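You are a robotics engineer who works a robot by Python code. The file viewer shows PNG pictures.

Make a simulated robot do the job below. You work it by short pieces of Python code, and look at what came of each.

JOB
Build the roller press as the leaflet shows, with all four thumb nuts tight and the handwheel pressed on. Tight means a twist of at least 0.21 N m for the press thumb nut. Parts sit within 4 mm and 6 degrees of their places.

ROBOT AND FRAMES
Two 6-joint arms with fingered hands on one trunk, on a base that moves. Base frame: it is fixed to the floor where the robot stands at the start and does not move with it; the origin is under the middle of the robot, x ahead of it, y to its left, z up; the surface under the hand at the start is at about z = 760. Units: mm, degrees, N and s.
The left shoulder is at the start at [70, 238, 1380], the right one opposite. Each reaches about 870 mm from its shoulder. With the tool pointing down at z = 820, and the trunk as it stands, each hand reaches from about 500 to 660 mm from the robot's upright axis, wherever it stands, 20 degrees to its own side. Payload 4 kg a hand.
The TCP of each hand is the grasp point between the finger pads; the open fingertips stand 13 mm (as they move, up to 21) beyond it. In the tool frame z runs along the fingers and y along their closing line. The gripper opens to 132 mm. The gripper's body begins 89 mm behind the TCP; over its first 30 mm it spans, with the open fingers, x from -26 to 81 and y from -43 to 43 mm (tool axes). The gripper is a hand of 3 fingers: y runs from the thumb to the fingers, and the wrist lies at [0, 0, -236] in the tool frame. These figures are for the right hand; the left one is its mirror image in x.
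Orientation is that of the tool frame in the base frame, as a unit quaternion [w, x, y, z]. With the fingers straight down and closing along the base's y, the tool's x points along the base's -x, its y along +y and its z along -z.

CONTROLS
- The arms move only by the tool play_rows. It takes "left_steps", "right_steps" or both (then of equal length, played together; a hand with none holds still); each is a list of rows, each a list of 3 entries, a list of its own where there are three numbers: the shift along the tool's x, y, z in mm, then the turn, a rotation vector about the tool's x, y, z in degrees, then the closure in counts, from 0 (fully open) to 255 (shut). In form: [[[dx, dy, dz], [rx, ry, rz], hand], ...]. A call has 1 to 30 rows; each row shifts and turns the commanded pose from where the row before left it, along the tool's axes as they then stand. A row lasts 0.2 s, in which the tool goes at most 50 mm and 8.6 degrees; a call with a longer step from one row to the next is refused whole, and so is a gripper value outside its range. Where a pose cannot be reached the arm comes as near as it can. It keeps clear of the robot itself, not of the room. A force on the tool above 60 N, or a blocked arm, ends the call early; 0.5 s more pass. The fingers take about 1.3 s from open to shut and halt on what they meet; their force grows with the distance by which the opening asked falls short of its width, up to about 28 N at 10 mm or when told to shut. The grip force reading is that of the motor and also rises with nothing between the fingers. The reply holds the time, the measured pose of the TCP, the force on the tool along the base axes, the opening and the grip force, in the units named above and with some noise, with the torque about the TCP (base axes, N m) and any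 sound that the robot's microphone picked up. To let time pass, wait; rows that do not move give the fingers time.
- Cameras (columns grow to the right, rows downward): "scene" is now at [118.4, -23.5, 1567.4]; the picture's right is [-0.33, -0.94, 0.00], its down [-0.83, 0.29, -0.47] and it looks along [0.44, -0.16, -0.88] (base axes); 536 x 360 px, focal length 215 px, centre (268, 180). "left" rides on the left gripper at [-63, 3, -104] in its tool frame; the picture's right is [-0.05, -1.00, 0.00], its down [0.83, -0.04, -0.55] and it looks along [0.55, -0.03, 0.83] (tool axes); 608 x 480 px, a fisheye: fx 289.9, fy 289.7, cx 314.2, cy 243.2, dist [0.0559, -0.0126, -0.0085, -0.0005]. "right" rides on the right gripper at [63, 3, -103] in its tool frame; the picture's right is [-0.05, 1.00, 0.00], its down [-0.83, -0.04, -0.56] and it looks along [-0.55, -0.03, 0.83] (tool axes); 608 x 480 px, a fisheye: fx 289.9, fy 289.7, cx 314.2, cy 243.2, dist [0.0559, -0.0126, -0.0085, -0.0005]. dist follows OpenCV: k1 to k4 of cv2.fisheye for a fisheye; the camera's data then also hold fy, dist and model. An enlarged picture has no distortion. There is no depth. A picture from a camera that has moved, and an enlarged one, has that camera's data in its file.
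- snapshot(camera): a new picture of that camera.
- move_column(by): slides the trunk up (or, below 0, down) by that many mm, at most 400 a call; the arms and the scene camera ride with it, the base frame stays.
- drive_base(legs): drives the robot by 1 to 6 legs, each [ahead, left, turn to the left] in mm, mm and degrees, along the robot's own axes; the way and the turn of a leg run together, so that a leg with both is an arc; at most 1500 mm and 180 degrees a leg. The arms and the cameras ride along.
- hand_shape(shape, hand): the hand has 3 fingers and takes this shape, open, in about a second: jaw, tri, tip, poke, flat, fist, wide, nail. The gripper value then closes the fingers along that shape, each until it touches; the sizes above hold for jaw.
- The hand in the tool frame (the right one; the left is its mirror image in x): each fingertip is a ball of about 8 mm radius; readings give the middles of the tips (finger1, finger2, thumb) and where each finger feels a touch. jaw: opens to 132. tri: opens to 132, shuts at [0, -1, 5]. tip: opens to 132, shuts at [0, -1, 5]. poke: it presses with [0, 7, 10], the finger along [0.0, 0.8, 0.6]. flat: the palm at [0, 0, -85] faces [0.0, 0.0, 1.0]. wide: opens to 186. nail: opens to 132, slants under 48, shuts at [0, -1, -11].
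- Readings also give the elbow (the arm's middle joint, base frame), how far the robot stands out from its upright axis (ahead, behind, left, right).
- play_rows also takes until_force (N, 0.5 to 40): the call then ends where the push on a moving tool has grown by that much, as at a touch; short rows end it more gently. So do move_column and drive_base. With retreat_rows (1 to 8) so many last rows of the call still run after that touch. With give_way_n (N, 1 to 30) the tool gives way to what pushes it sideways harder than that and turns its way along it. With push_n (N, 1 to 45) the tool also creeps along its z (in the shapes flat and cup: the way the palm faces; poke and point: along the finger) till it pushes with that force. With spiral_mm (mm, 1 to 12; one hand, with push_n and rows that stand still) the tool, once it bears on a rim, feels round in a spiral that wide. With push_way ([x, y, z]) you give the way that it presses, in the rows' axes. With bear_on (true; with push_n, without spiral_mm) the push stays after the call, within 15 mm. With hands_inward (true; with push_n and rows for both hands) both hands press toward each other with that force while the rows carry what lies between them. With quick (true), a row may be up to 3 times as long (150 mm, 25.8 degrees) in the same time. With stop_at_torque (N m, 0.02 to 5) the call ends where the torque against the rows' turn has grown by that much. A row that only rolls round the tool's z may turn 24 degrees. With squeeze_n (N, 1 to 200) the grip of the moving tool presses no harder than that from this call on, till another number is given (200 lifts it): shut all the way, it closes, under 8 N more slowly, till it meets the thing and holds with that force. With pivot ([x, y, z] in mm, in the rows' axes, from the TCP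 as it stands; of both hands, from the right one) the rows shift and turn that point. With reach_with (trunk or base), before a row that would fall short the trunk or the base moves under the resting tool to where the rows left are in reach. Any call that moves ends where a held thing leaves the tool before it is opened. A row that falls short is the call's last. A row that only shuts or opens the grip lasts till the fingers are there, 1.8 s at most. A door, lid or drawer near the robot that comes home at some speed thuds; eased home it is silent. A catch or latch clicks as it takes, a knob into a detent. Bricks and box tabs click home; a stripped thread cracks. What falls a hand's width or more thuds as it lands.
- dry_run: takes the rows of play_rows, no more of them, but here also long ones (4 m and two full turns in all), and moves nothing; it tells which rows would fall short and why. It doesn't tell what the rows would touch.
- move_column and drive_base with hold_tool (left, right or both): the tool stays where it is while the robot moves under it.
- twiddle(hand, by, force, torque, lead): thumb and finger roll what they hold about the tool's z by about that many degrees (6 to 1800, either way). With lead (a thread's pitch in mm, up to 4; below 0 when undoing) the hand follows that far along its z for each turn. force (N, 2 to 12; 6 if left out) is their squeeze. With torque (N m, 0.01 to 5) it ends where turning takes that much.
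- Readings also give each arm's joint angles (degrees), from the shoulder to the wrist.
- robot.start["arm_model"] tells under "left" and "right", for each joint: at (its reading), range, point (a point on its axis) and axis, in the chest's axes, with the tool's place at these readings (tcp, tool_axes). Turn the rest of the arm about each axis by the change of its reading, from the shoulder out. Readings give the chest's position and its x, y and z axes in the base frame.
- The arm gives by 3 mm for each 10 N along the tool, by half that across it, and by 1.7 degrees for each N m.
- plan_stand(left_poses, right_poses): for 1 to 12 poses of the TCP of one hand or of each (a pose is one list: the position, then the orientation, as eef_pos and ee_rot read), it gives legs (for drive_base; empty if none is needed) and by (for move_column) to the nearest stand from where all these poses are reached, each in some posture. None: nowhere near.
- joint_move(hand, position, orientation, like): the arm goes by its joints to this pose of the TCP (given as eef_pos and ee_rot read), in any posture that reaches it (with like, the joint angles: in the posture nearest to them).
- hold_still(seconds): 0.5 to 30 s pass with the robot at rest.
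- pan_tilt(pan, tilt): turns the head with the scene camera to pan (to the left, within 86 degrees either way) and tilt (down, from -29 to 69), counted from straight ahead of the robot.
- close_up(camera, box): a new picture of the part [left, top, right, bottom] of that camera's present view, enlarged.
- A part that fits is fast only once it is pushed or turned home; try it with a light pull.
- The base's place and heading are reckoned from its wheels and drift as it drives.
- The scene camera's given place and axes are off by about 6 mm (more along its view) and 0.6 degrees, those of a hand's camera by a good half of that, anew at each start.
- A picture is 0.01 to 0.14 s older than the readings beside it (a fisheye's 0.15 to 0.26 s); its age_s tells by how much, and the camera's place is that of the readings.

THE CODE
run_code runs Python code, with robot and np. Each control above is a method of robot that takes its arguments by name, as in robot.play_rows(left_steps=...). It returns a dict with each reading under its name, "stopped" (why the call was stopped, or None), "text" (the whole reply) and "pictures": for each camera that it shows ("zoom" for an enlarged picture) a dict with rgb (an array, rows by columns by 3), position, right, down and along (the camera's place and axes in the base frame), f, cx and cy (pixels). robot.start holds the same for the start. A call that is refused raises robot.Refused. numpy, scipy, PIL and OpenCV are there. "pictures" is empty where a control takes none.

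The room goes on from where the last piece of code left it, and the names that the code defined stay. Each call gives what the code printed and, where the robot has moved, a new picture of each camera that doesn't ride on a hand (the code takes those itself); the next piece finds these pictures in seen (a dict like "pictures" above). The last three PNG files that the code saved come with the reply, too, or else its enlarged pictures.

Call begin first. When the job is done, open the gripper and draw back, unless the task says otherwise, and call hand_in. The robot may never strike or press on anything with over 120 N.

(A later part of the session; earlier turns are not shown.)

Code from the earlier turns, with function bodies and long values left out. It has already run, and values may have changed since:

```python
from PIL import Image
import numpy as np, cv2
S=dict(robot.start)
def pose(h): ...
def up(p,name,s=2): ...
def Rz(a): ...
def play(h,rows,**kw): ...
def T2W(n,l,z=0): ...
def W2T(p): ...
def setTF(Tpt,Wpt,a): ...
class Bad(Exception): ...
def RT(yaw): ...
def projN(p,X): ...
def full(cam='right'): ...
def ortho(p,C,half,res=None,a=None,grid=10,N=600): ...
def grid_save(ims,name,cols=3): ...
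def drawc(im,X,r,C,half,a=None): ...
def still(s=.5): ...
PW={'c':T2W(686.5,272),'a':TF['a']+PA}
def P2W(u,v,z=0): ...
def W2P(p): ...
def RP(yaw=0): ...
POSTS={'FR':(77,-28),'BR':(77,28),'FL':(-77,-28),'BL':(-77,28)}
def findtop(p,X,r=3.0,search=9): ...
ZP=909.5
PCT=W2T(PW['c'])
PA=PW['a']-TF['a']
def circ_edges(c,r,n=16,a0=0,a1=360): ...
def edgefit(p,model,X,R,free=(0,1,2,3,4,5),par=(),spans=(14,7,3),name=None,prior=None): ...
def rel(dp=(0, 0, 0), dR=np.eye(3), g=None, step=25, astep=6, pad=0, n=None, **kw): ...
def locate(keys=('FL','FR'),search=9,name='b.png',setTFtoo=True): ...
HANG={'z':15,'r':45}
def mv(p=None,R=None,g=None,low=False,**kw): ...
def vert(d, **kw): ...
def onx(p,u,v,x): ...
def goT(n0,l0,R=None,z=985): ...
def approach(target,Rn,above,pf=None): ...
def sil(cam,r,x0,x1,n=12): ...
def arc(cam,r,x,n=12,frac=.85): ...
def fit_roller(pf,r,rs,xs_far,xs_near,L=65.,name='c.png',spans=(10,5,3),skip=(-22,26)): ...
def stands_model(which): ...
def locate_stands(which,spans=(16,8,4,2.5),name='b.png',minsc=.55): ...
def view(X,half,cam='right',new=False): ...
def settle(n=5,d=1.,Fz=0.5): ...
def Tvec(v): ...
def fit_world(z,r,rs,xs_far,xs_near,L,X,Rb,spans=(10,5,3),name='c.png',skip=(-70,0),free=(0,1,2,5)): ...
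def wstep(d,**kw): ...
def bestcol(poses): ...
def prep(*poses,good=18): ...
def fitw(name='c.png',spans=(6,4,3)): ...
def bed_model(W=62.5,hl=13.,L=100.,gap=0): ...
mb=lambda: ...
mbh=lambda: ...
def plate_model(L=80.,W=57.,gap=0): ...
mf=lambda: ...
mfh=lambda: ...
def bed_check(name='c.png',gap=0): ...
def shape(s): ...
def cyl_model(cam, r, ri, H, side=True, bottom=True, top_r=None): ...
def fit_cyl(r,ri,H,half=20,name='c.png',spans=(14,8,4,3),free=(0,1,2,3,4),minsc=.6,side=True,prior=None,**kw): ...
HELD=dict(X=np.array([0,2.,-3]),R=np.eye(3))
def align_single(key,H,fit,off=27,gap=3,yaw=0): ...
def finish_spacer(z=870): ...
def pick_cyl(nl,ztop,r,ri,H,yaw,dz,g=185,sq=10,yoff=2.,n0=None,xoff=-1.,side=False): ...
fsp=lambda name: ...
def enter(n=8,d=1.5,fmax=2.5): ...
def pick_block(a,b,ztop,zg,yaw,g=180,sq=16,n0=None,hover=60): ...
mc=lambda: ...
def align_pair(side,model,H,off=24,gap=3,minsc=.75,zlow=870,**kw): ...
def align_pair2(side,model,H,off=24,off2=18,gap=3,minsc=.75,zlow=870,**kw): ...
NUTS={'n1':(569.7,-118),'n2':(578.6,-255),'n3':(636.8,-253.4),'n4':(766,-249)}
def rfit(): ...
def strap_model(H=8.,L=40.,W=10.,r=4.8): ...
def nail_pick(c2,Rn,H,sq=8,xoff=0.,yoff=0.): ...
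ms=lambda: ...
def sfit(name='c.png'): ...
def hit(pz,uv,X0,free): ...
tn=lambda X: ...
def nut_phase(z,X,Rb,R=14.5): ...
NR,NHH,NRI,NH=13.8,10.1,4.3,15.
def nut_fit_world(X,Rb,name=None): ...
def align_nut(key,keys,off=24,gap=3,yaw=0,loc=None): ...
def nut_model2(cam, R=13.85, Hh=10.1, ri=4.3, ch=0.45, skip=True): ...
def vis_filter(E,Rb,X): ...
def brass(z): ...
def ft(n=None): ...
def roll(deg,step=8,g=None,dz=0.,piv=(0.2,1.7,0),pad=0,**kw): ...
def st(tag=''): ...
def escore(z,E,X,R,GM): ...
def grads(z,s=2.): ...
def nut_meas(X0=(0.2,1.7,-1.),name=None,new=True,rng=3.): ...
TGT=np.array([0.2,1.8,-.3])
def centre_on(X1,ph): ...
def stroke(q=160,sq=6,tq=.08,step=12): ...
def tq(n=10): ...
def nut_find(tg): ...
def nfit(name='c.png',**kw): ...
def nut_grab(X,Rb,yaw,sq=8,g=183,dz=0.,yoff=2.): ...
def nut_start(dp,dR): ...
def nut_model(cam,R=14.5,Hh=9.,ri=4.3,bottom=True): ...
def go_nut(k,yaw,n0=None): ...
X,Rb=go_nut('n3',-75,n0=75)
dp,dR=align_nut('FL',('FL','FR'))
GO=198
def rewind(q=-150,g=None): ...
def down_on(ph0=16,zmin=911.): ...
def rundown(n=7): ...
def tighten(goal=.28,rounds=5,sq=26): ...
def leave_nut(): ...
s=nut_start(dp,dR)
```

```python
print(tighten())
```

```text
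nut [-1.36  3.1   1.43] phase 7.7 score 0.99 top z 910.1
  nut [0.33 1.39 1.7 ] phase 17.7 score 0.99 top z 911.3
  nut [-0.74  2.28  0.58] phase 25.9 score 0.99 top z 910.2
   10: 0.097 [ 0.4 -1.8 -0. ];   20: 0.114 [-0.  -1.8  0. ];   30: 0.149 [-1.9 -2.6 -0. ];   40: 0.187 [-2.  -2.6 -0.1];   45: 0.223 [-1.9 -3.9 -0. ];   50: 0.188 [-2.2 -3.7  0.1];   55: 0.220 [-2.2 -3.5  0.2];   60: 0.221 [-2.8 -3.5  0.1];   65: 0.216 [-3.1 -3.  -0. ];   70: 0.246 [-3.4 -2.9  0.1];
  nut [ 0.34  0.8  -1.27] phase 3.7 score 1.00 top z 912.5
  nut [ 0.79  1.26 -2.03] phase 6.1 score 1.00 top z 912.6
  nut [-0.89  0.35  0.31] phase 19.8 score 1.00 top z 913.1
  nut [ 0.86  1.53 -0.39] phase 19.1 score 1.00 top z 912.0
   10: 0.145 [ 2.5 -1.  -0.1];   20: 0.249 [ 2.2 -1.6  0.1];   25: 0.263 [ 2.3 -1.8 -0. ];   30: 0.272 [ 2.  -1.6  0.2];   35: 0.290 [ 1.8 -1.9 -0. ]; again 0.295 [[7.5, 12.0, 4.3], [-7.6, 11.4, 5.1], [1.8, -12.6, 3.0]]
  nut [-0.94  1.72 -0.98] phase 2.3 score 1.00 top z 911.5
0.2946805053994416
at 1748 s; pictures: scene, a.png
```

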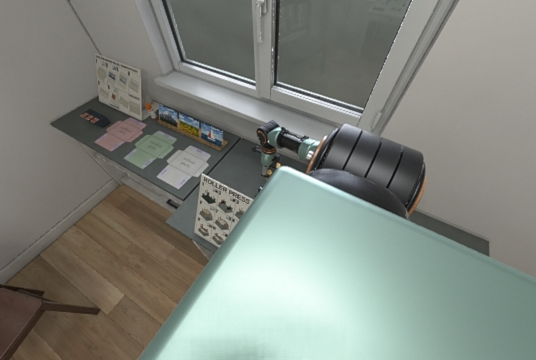

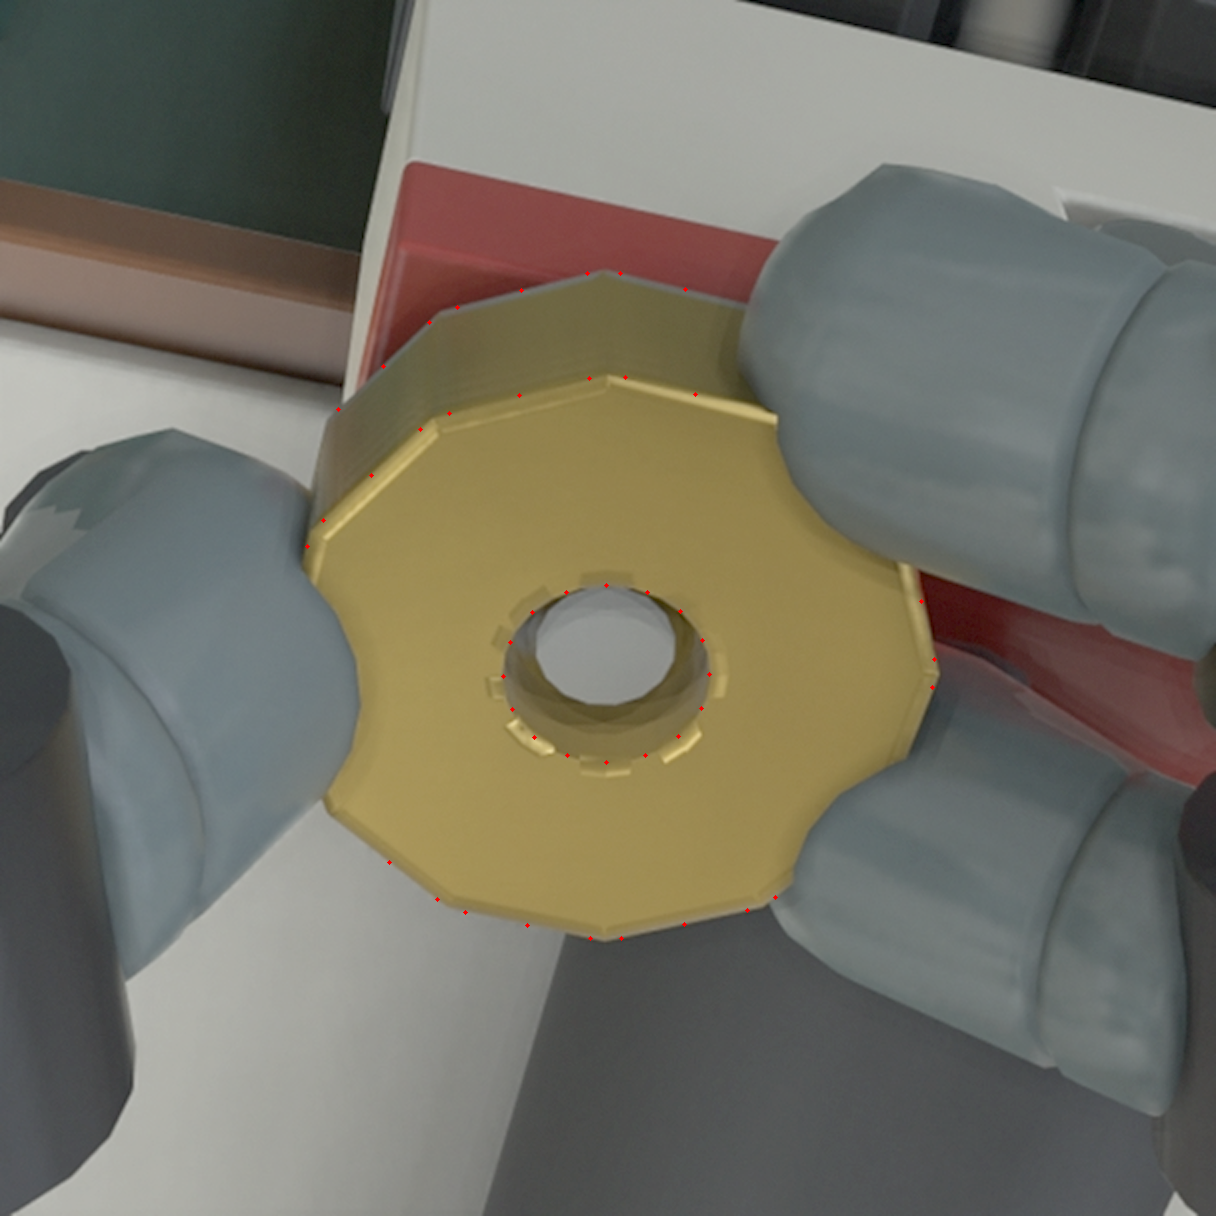

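```python
def recheck(key,yaw=0):
    Rn=RP(yaw);X=P2W(*POSTS[key],912);a=X-Rn@[.2,1.8,0]+[0,0,30]
    mv(np.r_[a[:2],955],Rn,g=GO,quiet=True);prep((a,Rn),(X,Rn));mv(a,Rn,quiet=True);still()
    X1,ph,sc=nut_meas((0.2,1.8,30),rng=5.)
    if sc<.8: raise Bad('meas')
    rel(X1-TGT-[0,0,6],step=8);down_on(19);return tighten()
leave_nut();HANG.update(z=15,r=45)
print(recheck('BL'))
```

```text
nut [-0.86  1.68 33.86] phase 3.2 score 0.98 top z 909.9
  nut [-0.11  1.54  5.86] phase 27.1 score 0.98 top z 910.1
  nut [0.89 1.18 0.88] phase 23.7 score 0.97 top z 911.5
  nut [0.4  1.42 0.39] phase 21.1 score 0.99 top z 910.8
   10: 0.285 [ 2.6 -0.7  0.1]; again 0.280 [[8.3, 13.8, 5.2], [-7.9, 11.8, 3.4], [1.0, -12.0, 4.1]]
  nut [ 0.13  2.03 -0.32] phase 16.2 score 1.00 top z 912.2
0.279792999829574
at 1772 s; pictures: scene, a.png
```

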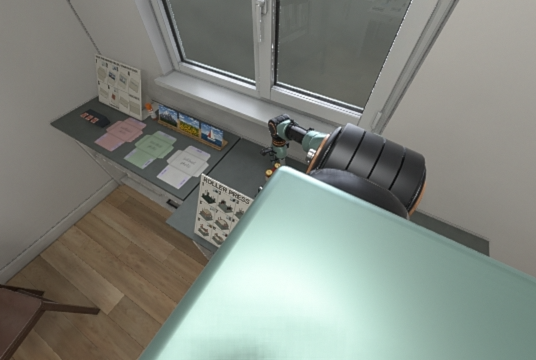

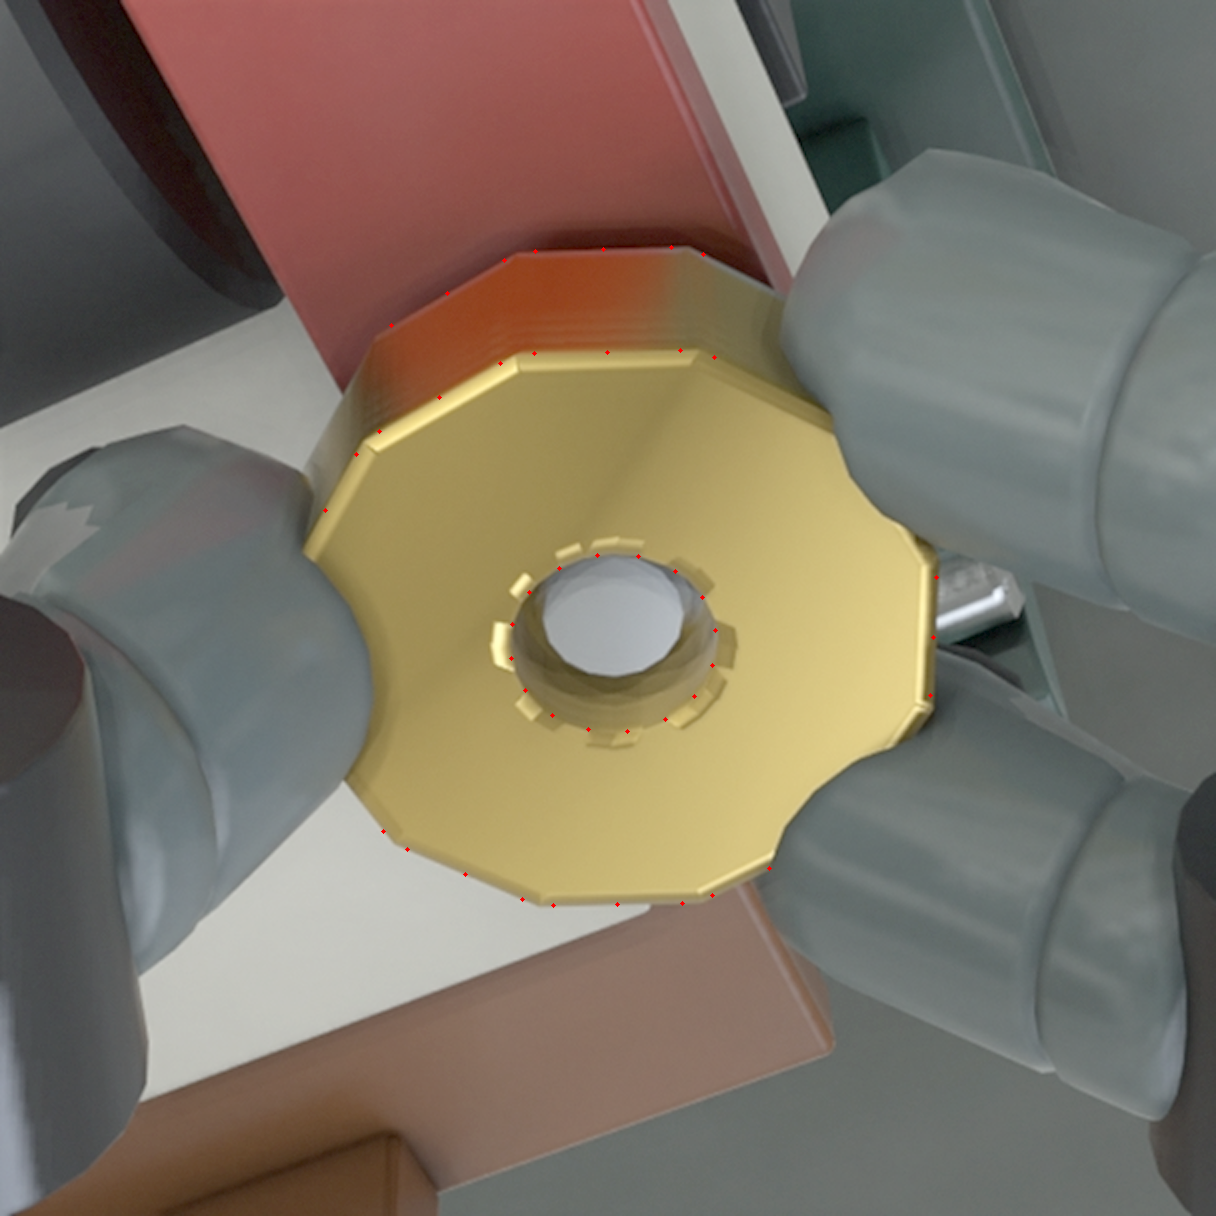

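```python
HASNUT={'BL','BR','FL'};ZN=ZP+2.6
def nut_top(X,search):
    z=view(X,18+search)
    if z is None: return None
    GM=grads(z,4.);G2=grads(z,2.);cand=[];R0=RP(0)
    for d in range(0,30,10):
        Rr=R0@Rz(d);cam=Rr.T@(z['position']-X);E=nut_model(cam,NR,NHH,NRI)
        for dx in np.arange(-search,search+.1,.7):
            for dy in np.arange(-search,search+.1,.7):
                Xc=X+[dx,dy,0];cand.append((escore(z,E,Xc,Rr,GM),d,Xc))
    cand.sort(key=lambda c:-c[0]);res=[]
    for sc,d,Xc in cand[:4]:
        Rr=R0@Rz(d);cam=Rr.T@(z['position']-Xc);E=nut_model(cam,NR,NHH,NRI)
        X1,R1,_,e=edgefit(z,lambda:E,Xc,Rr,free=(0,1,5),spans=(10,6,4));res.append((escore(z,E,X1,R1,G2),X1,R1,E))
    sc,X1,R1,E=max(res,key=lambda r:r[0]);im=z['rgb'].copy()
    for q in projN(z,np.array([e_[0] for e_ in E])@R1.T+X1): cv2.circle(im,(int(q[0]),int(q[1])),3,(255,0,0),-1)
    return X1,sc,cv2.resize(im,(300,300))
def locate2(keys=('FL','FR'),search=9,name='b.png',setTFtoo=True):
    pf=full();o=pf['position'];P=[];Q=[];ims=[]
    for k in keys:
        if k in HASNUT:
            c,sc,im=nut_top(P2W(*POSTS[k],ZN),search);ims.append(im)
            if sc<.75: print('  doubtful',k,round(sc,2))
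        else:
            X=P2W(*POSTS[k],ZP);p=view(X,12+search);c,rr,sc=findtop(p,X,2.93,search);ims.append(drawc(ortho(p,X,15,N=300,grid=0),c,rr,X,15))
            if sc<.25 or abs(rr-2.93)>.25: print('  doubtful',k,round(rr,2),round(sc,2))
        P.append(c[0]+1j*c[1]);Q.append(POSTS[k][1]-1j*POSTS[k][0])
    grid_save(ims,name,4)
    P=np.array(P);Q=np.array(Q);m=np.vdot(Q-Q.mean(),P-P.mean())/np.vdot(Q-Q.mean(),Q-Q.mean());k=1/abs(m)
    c=P.mean()-m*Q.mean();c=o+(np.array([c.real,c.imag,ZP])-o)*k;a=np.degrees(np.angle(m))
    print('  press moved by',W2P(c)[:2],'yaw %.2f'%(a-PW['a']),'post top z %.1f'%c[2])
    PW['c']=np.r_[c[:2],0];PW['a']=a;PW['z']=c[2]
    if setTFtoo: setTF(PCT,PW['c'],a-PA)
    return pf
leave_nut();pf=locate2(('FL','FR'),search=5)
NUTS['n4']=(778,-257)
X,Rb=go_nut('n4',-60,n0=85)
z=view(X,60);Image.fromarray(ortho(z,np.r_[X[:2],776],55)).save('c.png')
```

```text
press moved by [0.4  0.65] yaw 0.01 post top z 909.8
right t 1777.8 pos [815.9  37.4 984.7] yaw -37.5 z [-0.006, 0.006, -1.0] F [0.2, 0.0, 0.9] T [0.03, -0.01, 0.02] w 31.3 gf 0.0 stop None
right t 1779.6 pos [766.6  41.6 984.6] yaw -81.7 z [-0.001, -0.004, -1.0] F [0.2, -0.5, -0.5] T [0.0, -0.01, -0.02] w 31.3 gf 0.1 stop None
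stand [  85.77 -591.11] 89.3 t 1783.1 None
  trunk (np.float64(12.634845797459164), 1350) now -99
right t 1787.8 pos [ 633.1 -523.   832.9] yaw -81.8 z [-0.002, 0.001, -1.0] F [0.3, 1.1, 0.7] T [0.02, -0.01, -0.02] w 38.2 gf 0.1 stop None
  rough [ 771.6 -261.4  783. ]
  nut [ 771.16 -261.32  783.9 ] 0.24
at 1788 s; pictures: scene, b.png, a.png, c.png
```

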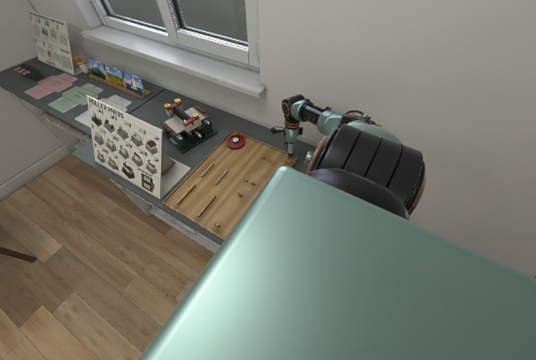

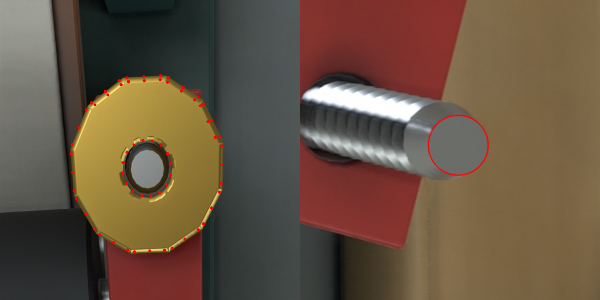

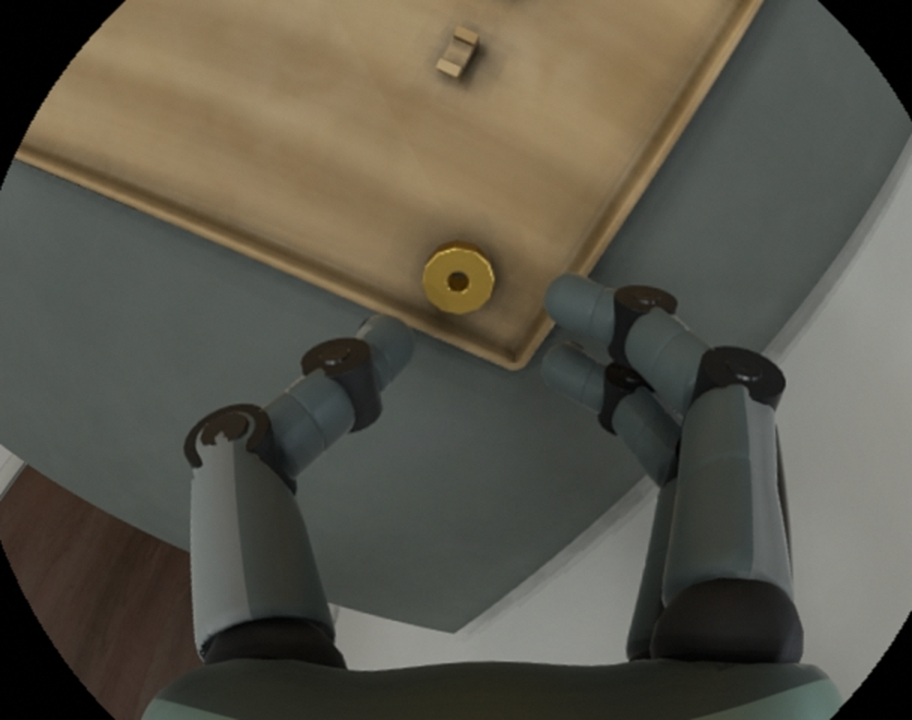

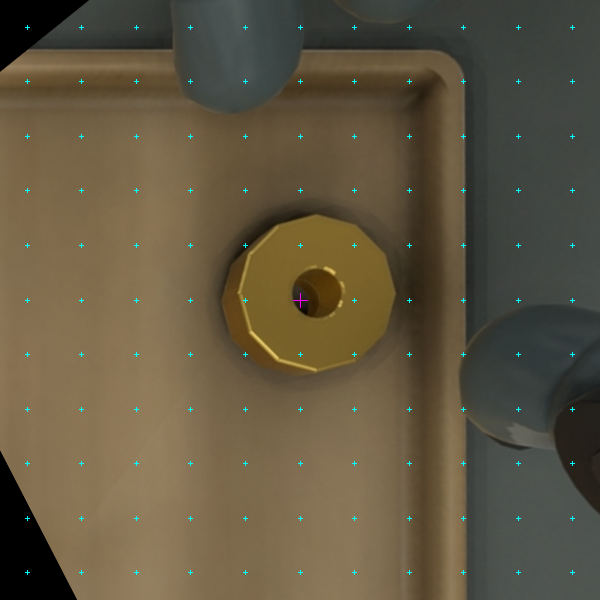

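```python
nut_grab(X,Rb,-75)
HANG.update(z=17,r=45);goT(95,-170,RP(0))
dp,dR=align_nut('FR',('FL','FR'),loc=locate2)
```

```text
yaw -74.92710030589119
grip 183 w 38.2 gf 0.2 tips [[11.7, 27.5, 4.6], [-12.1, 27.1, 5.0], [-0.2, -27.7, 4.1]]
  nut [ 771.07 -263.2   784.45] 0.2
  nut [ 771.8  -263.98  783.06] 0.22
right t 1794.0 pos [ 625.2 -525.6  780.9] yaw -97.4 z [0.008, -0.003, -1.0] F [-0.3, -1.1, 0.4] T [0.0, 0.0, 0.02] w 38.2 gf 0.1 stop None
grip 255 w 20.7 gf 4.1 tips [[11.7, 20.1, 4.0], [-11.9, 17.8, 4.8], [-0.2, -17.3, 4.2]]
[[7.2, 15.2, 5.4], [-7.8, 13.4, 5.3], [1.6, -9.9, 3.8]]
right t 1796.5 pos [ 625.  -525.5  780.9] yaw -97.4 z [0.008, -0.003, -1.0] F [0.2, 0.0, -0.5] T [0.01, 0.0, -0.01] w 18.7 gf 7.0 stop None
  nut [-0.65  3.58  0.61] phase 15.7 score 1.00 top z 842.6
    -> [-0.65  3.58  0.61]
right t 1803.8 pos [ 541.8 -480.1  987.1] yaw -36.8 z [-0.003, 0.003, -1.0] F [0.8, -0.3, -0.7] T [-0.01, 0.01, -0.03] w 18.7 gf 7.7 stop None
stand [  96.62 -167.35] 89.2 t 1807.0 None
right t 1808.7 pos [697.4 -66.1 943.4] yaw -37.7 z [0.007, -0.004, -1.0] F [0.8, 0.1, -0.1] T [-0.01, 0.02, -0.01] w 18.2 gf 7.9 stop None
  press moved by [-0.03  4.69] yaw -0.21 post top z 906.5
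  nut [-0.55  2.9   0.77] phase 16.3 score 1.00 top z 941.8
    -> [-0.5   2.9   0.69]
  step [-1.96  1.73 12.39] turn [-0.12  0.47 -0.16]
  press moved by [0.25 0.88] yaw 0.04 post top z 907.8
  nut [ 0.17  2.97 -0.48] phase 17.1 score 1.00 top z 930.8
    -> [-0.31  2.97  0.3 ]
  step [4.34 0.04 1.17] turn [0.29 0.08 0.38]
  doubtful FR 2.94 0.14
  press moved by [-0.67 -0.93] yaw -0.05 post top z 908.2
  nut [-0.87  3.    1.22] phase 7.1 score 0.99 top z 928.3
    -> [-0.45  3.    0.53]
  step [20.01 -0.67  2.94] turn [-0.16 -0.31 -0.16]
at 1811 s; pictures: scene, b.png, c.png
```

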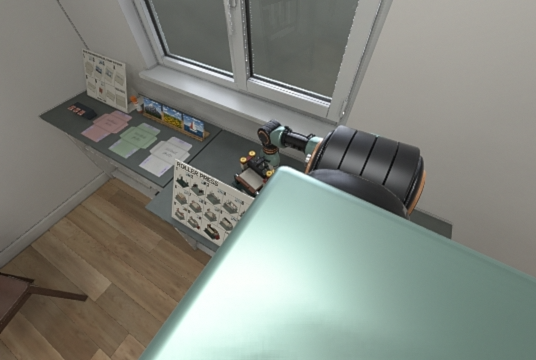

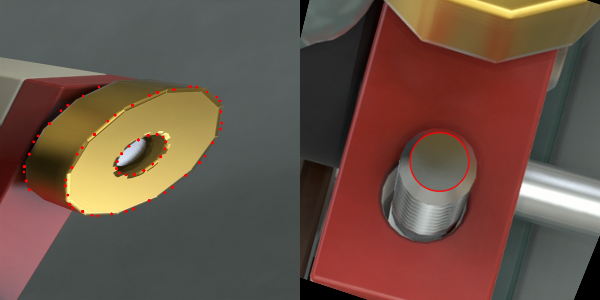

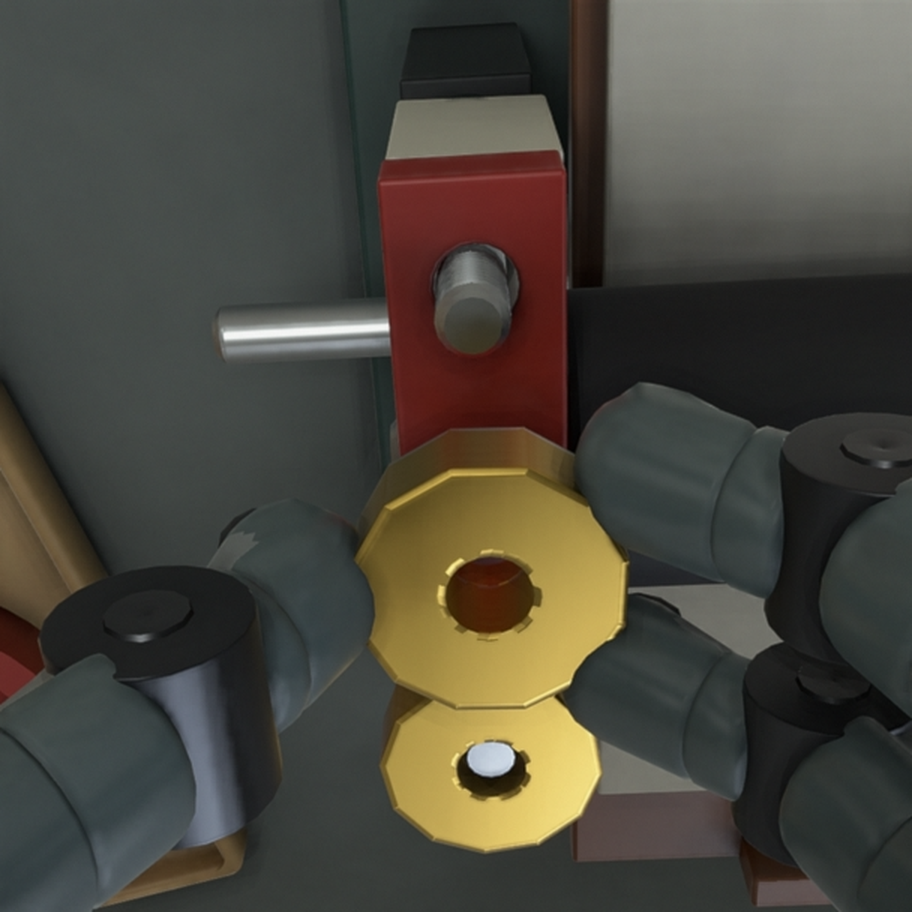

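```python
def nut_start(dp,dR):
    rel(dp,dR,step=8);still();zc=PW['z']+7.5
    for i in range(14):
        vert(1.2,pad=3);p,F,T=ft();print('z %.1f'%p[2],F,end='; ')
        if F[2]<-1.0: break
    print()
    if p[2]>zc+3: raise Bad('nut high %.1f vs %.1f'%(p[2],zc))
    if np.hypot(*F[:2])>.8: rel((.3*F[0],.3*F[1],0),pad=2)
    d=160-S['right_joint angles'][6];roll(d,push_n=2,stop_at_torque=.12,piv=(0,HELD['X'][1],0));s=S['stopped'];still();st('start');nut_meas(name='b.png')
    return s
s=nut_start(dp,dR)
if not s:
    ok=rundown(7);print(ok);nut_meas(name='a.png')
```

```text
z 924.6 [ 0.46 -0.17  0.68]; z 923.8 [0.54 0.36 0.45]; z 923.4 [ 0.06 -0.21  0.43]; z 920.9 [-0.01  0.02  0.53]; z 919.3 [-0.16  0.04 -0.04]; z 918.0 [ 0.42 -0.3   0.41]; z 917.1 [ 0.84 -1.19  0.13]; z 916.7 [ 0.37 -0.44 -1.55]; 
start t 1825 z 917.4 q7 159 F [-3.1   0.32 -1.01] T [-0.03 -0.02 -0.01] gf 7.5 None []
  nut [-0.69  3.31  0.59] phase 17.9 score 0.99 top z 916.4
  nut [-0.28  4.38  5.1 ] phase 25.5 score 1.00 top z 916.2
grip t 1834 z 915.7 q7 -139 F [-0.28 -0.15 -0.24] T [ 0.   -0.02 -0.04] gf 5.9 None []
turn t 1841 z 916.2 q7 160 F [ 2.28  0.51 -0.04] T [ 0.    0.05 -0.01] gf 6.1 None []
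     None
  nut [0.28 2.36 6.83] phase 22.5 score 1.00 top z 916.5
grip t 1850 z 915.4 q7 -143 F [ 0.44 -0.75 -0.5 ] T [ 0.03 -0.01  0.04] gf 6.2 None []
turn t 1856 z 915.0 q7 160 F [ 2.38 -0.78 -0.11] T [ 0.03  0.01 -0.04] gf 6.0 None []
     None
  nut [0.46 1.69 6.62] phase 15.4 score 1.00 top z 915.5
grip t 1865 z 913.4 q7 -149 F [-0.2   0.35 -0.12] T [-0.07  0.    0.  ] gf 5.7 None []
turn t 1872 z 913.4 q7 160 F [-0.16 -0.34 -0.04] T [-0.04  0.   -0.01] gf 5.9 None []
     None
  nut [0.39 1.36 6.64] phase 23.7 score 1.00 top z 914.4
grip t 1880 z 913.4 q7 -142 F [ 0.25 -0.38  0.01] T [-0.   -0.02  0.01] gf 6.2 None []
turn t 1887 z 913.4 q7 160 F [ 2.08 -1.13 -0.13] T [-0.02  0.02 -0.03] gf 5.6 None []
     None
  nut [-0.01  1.45  6.71] phase 16.0 score 1.00 top z 913.0
grip t 1895 z 912.5 q7 -149 F [-0.44  0.43 -0.15] T [ 0.02 -0.    0.03] gf 5.8 None []
  ! stopped in row 12 (right hand): the torque grew by the amount asked; the commanded pose is now the measured one
turn t 1899 z 912.3 q7 -17 F [ 0.09 -1.06 -0.13] T [ 0.01  0.01 -0.02] gf 4.2 None []
     stopped in row 12 (right hand): the torque grew by the amount asked; the commanded pose is now the measured one
True
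  nut [-1.92  2.2   2.18] phase 6.9 score 0.99 top z 910.7
at 1899 s; pictures: scene, b.png, a.png
```

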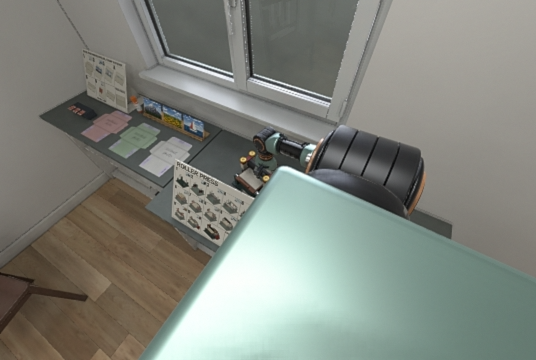

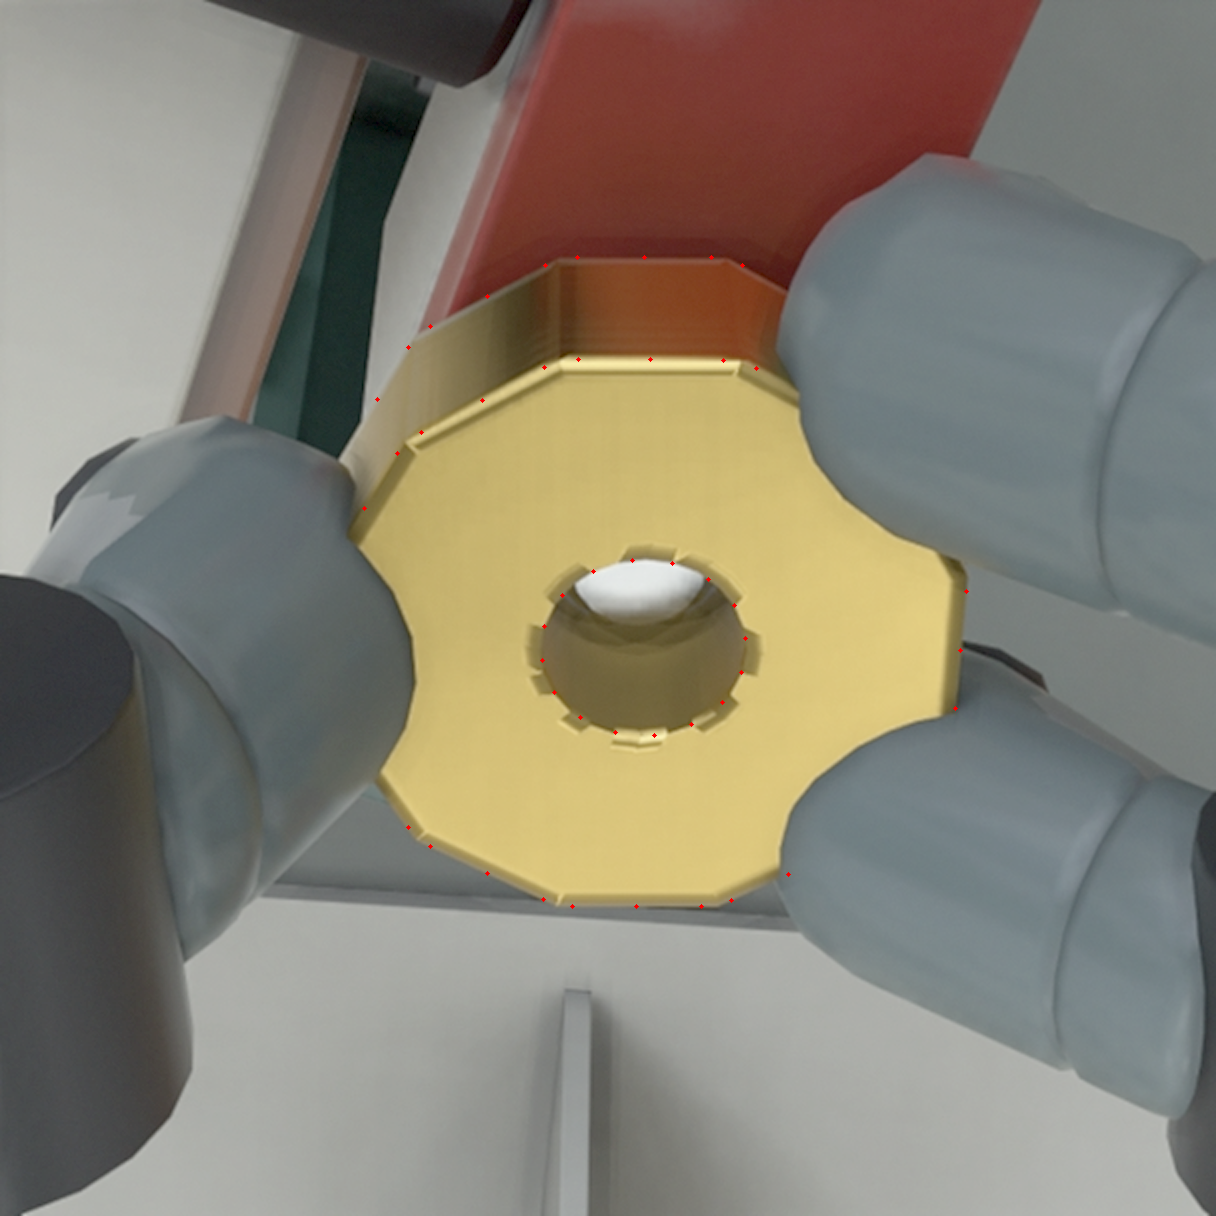

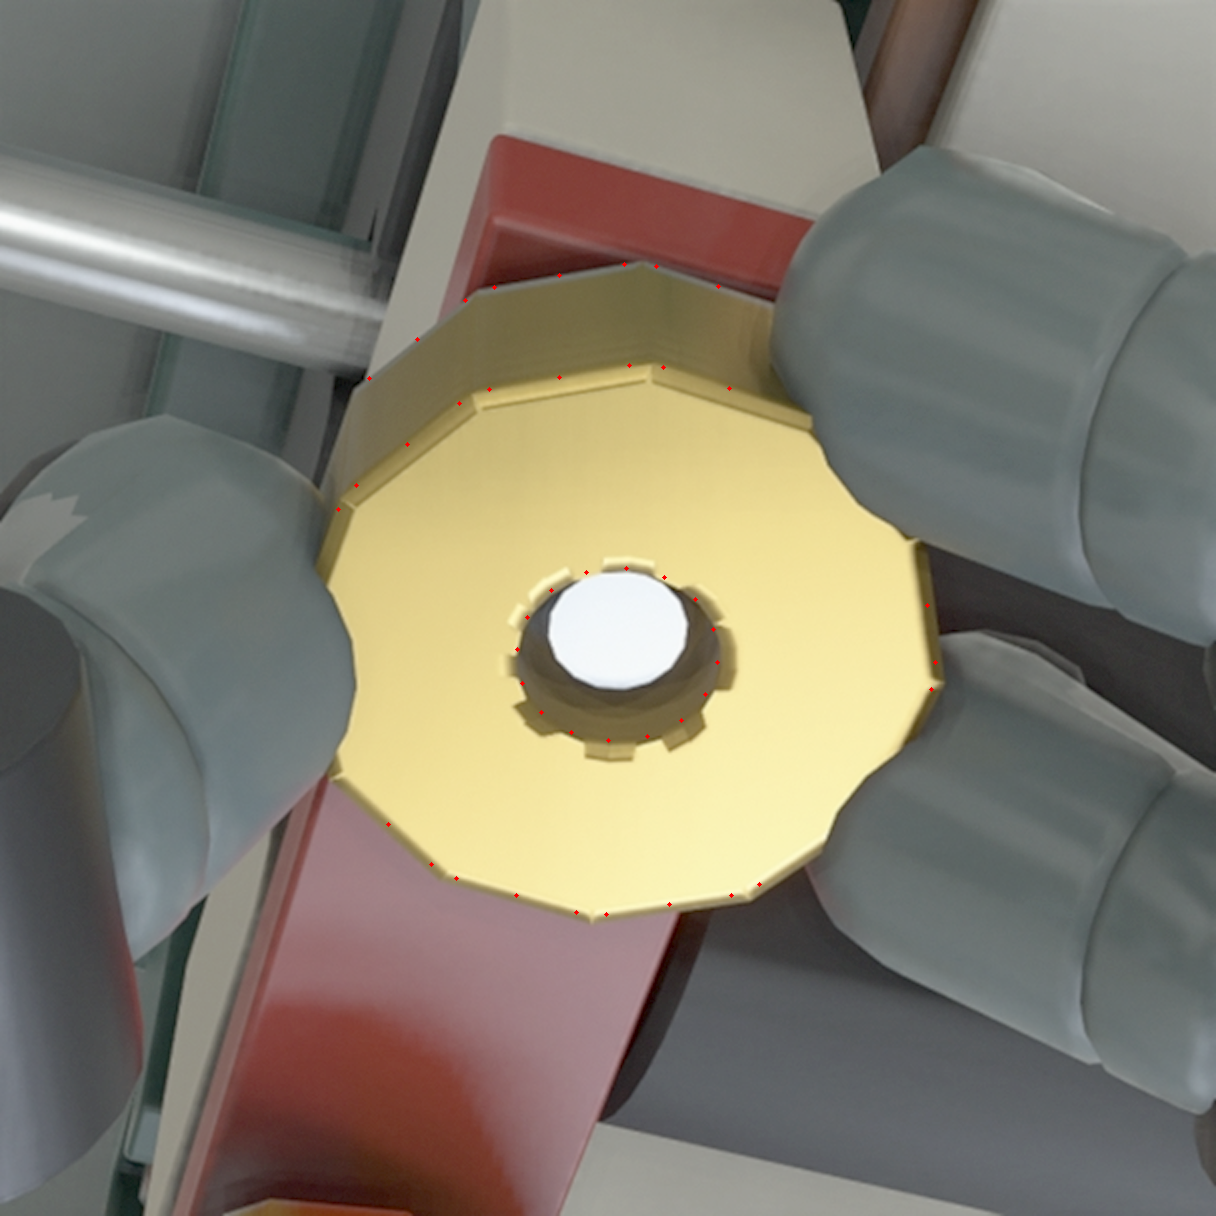

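```python
r1=tighten();print('FR',r1);HASNUT.add('FR')
if r1:
    leave_nut();HANG.update(z=15,r=45);r2=recheck('BR');print('BR',r2)
    if r2:
        leave_nut();pf=locate2(('FL','FR','BR'),search=4);up(pf,'c.png',2)
```

```text
nut [-1.63  2.36  2.12] phase 7.3 score 0.99 top z 910.9
  nut [0.15 2.01 0.95] phase 19.7 score 0.99 top z 911.4
   10: 0.115 [ 1.4 -1.6  0.2];   20: 0.136 [ 1.9 -2.7  0. ];   30: 0.150 [ 1.6 -3.  -0.1];   40: 0.170 [ 0.9 -3.  -0.1];   50: 0.185 [ 0.  -3.1  0.1];   55: 0.212 [-0.  -2.8  0. ];   60: 0.202 [-0.2 -3.1 -0.1];   65: 0.238 [-0.4 -2.8  0.1];   70: 0.235 [-0.8 -2.7  0.1];   75: 0.242 [-1.3 -2.9  0. ];
  nut [-1.27  1.97 -0.31] phase 29.1 score 0.99 top z 911.1
  nut [-1.26  0.68  0.71] phase 15.1 score 1.00 top z 912.2
  nut [ 1.03  2.13 -0.97] phase 11.8 score 0.98 top z 912.5
  nut [ 0.43  2.23 -0.05] phase 18.0 score 0.99 top z 911.5
   10: 0.159 [ 0.1 -2.6 -0.1];   20: 0.255 [ 2.2 -2.9 -0. ];   25: 0.259 [ 1.1 -3.   0. ];   30: 0.275 [ 1.2 -2.9  0.1];   35: 0.301 [ 2.  -3.5  0. ]; again 0.302 [[7.7, 12.8, 4.0], [-8.5, 12.2, 3.5], [1.1, -11.1, 3.4]]
  nut [-1.19  2.7  -0.71] phase 1.8 score 1.00 top z 912.3
FR 0.3024079492063698
  nut [ 0.4  -1.12 28.64] phase 5.8 score 1.00 top z 911.4
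  nut [-0.02  1.82  6.95] phase 5.3 score 1.00 top z 910.4
  nut [-0.38  1.52  0.77] phase 18.8 score 1.00 top z 910.2
  nut [0.23 1.97 0.4 ] phase 19.3 score 1.00 top z 910.6
   10: 0.259 [-5.5 -1.2  0.2];   15: 0.106 [-3.3 -1.9 -0.1];
  nut [0.59 2.65 0.25] phase 5.2 score 1.00 top z 910.7
  nut [ 1.09  3.13 -0.26] phase 8.2 score 1.00 top z 911.0
  nut [-1.66  0.43  0.53] phase 18.9 score 1.00 top z 910.1
  nut [1.1  1.58 0.92] phase 18.2 score 1.00 top z 910.4
   10: 0.234 [-3.9 -1.6  0.1];   15: 0.308 [-4.3 -1.3 -0.1]; again 0.297 [[10.2, 13.9, 5.1], [-8.2, 7.4, 3.5], [0.7, -11.3, 1.2]]
  nut [ 3.71  3.08 -1.72] phase 8.5 score 0.90 top z 911.4
BR 0.29687484739345493
  press moved by [0.62 0.11] yaw -0.01 post top z 907.8
at 2018 s; pictures: scene, a.png, b.png, c.png
```

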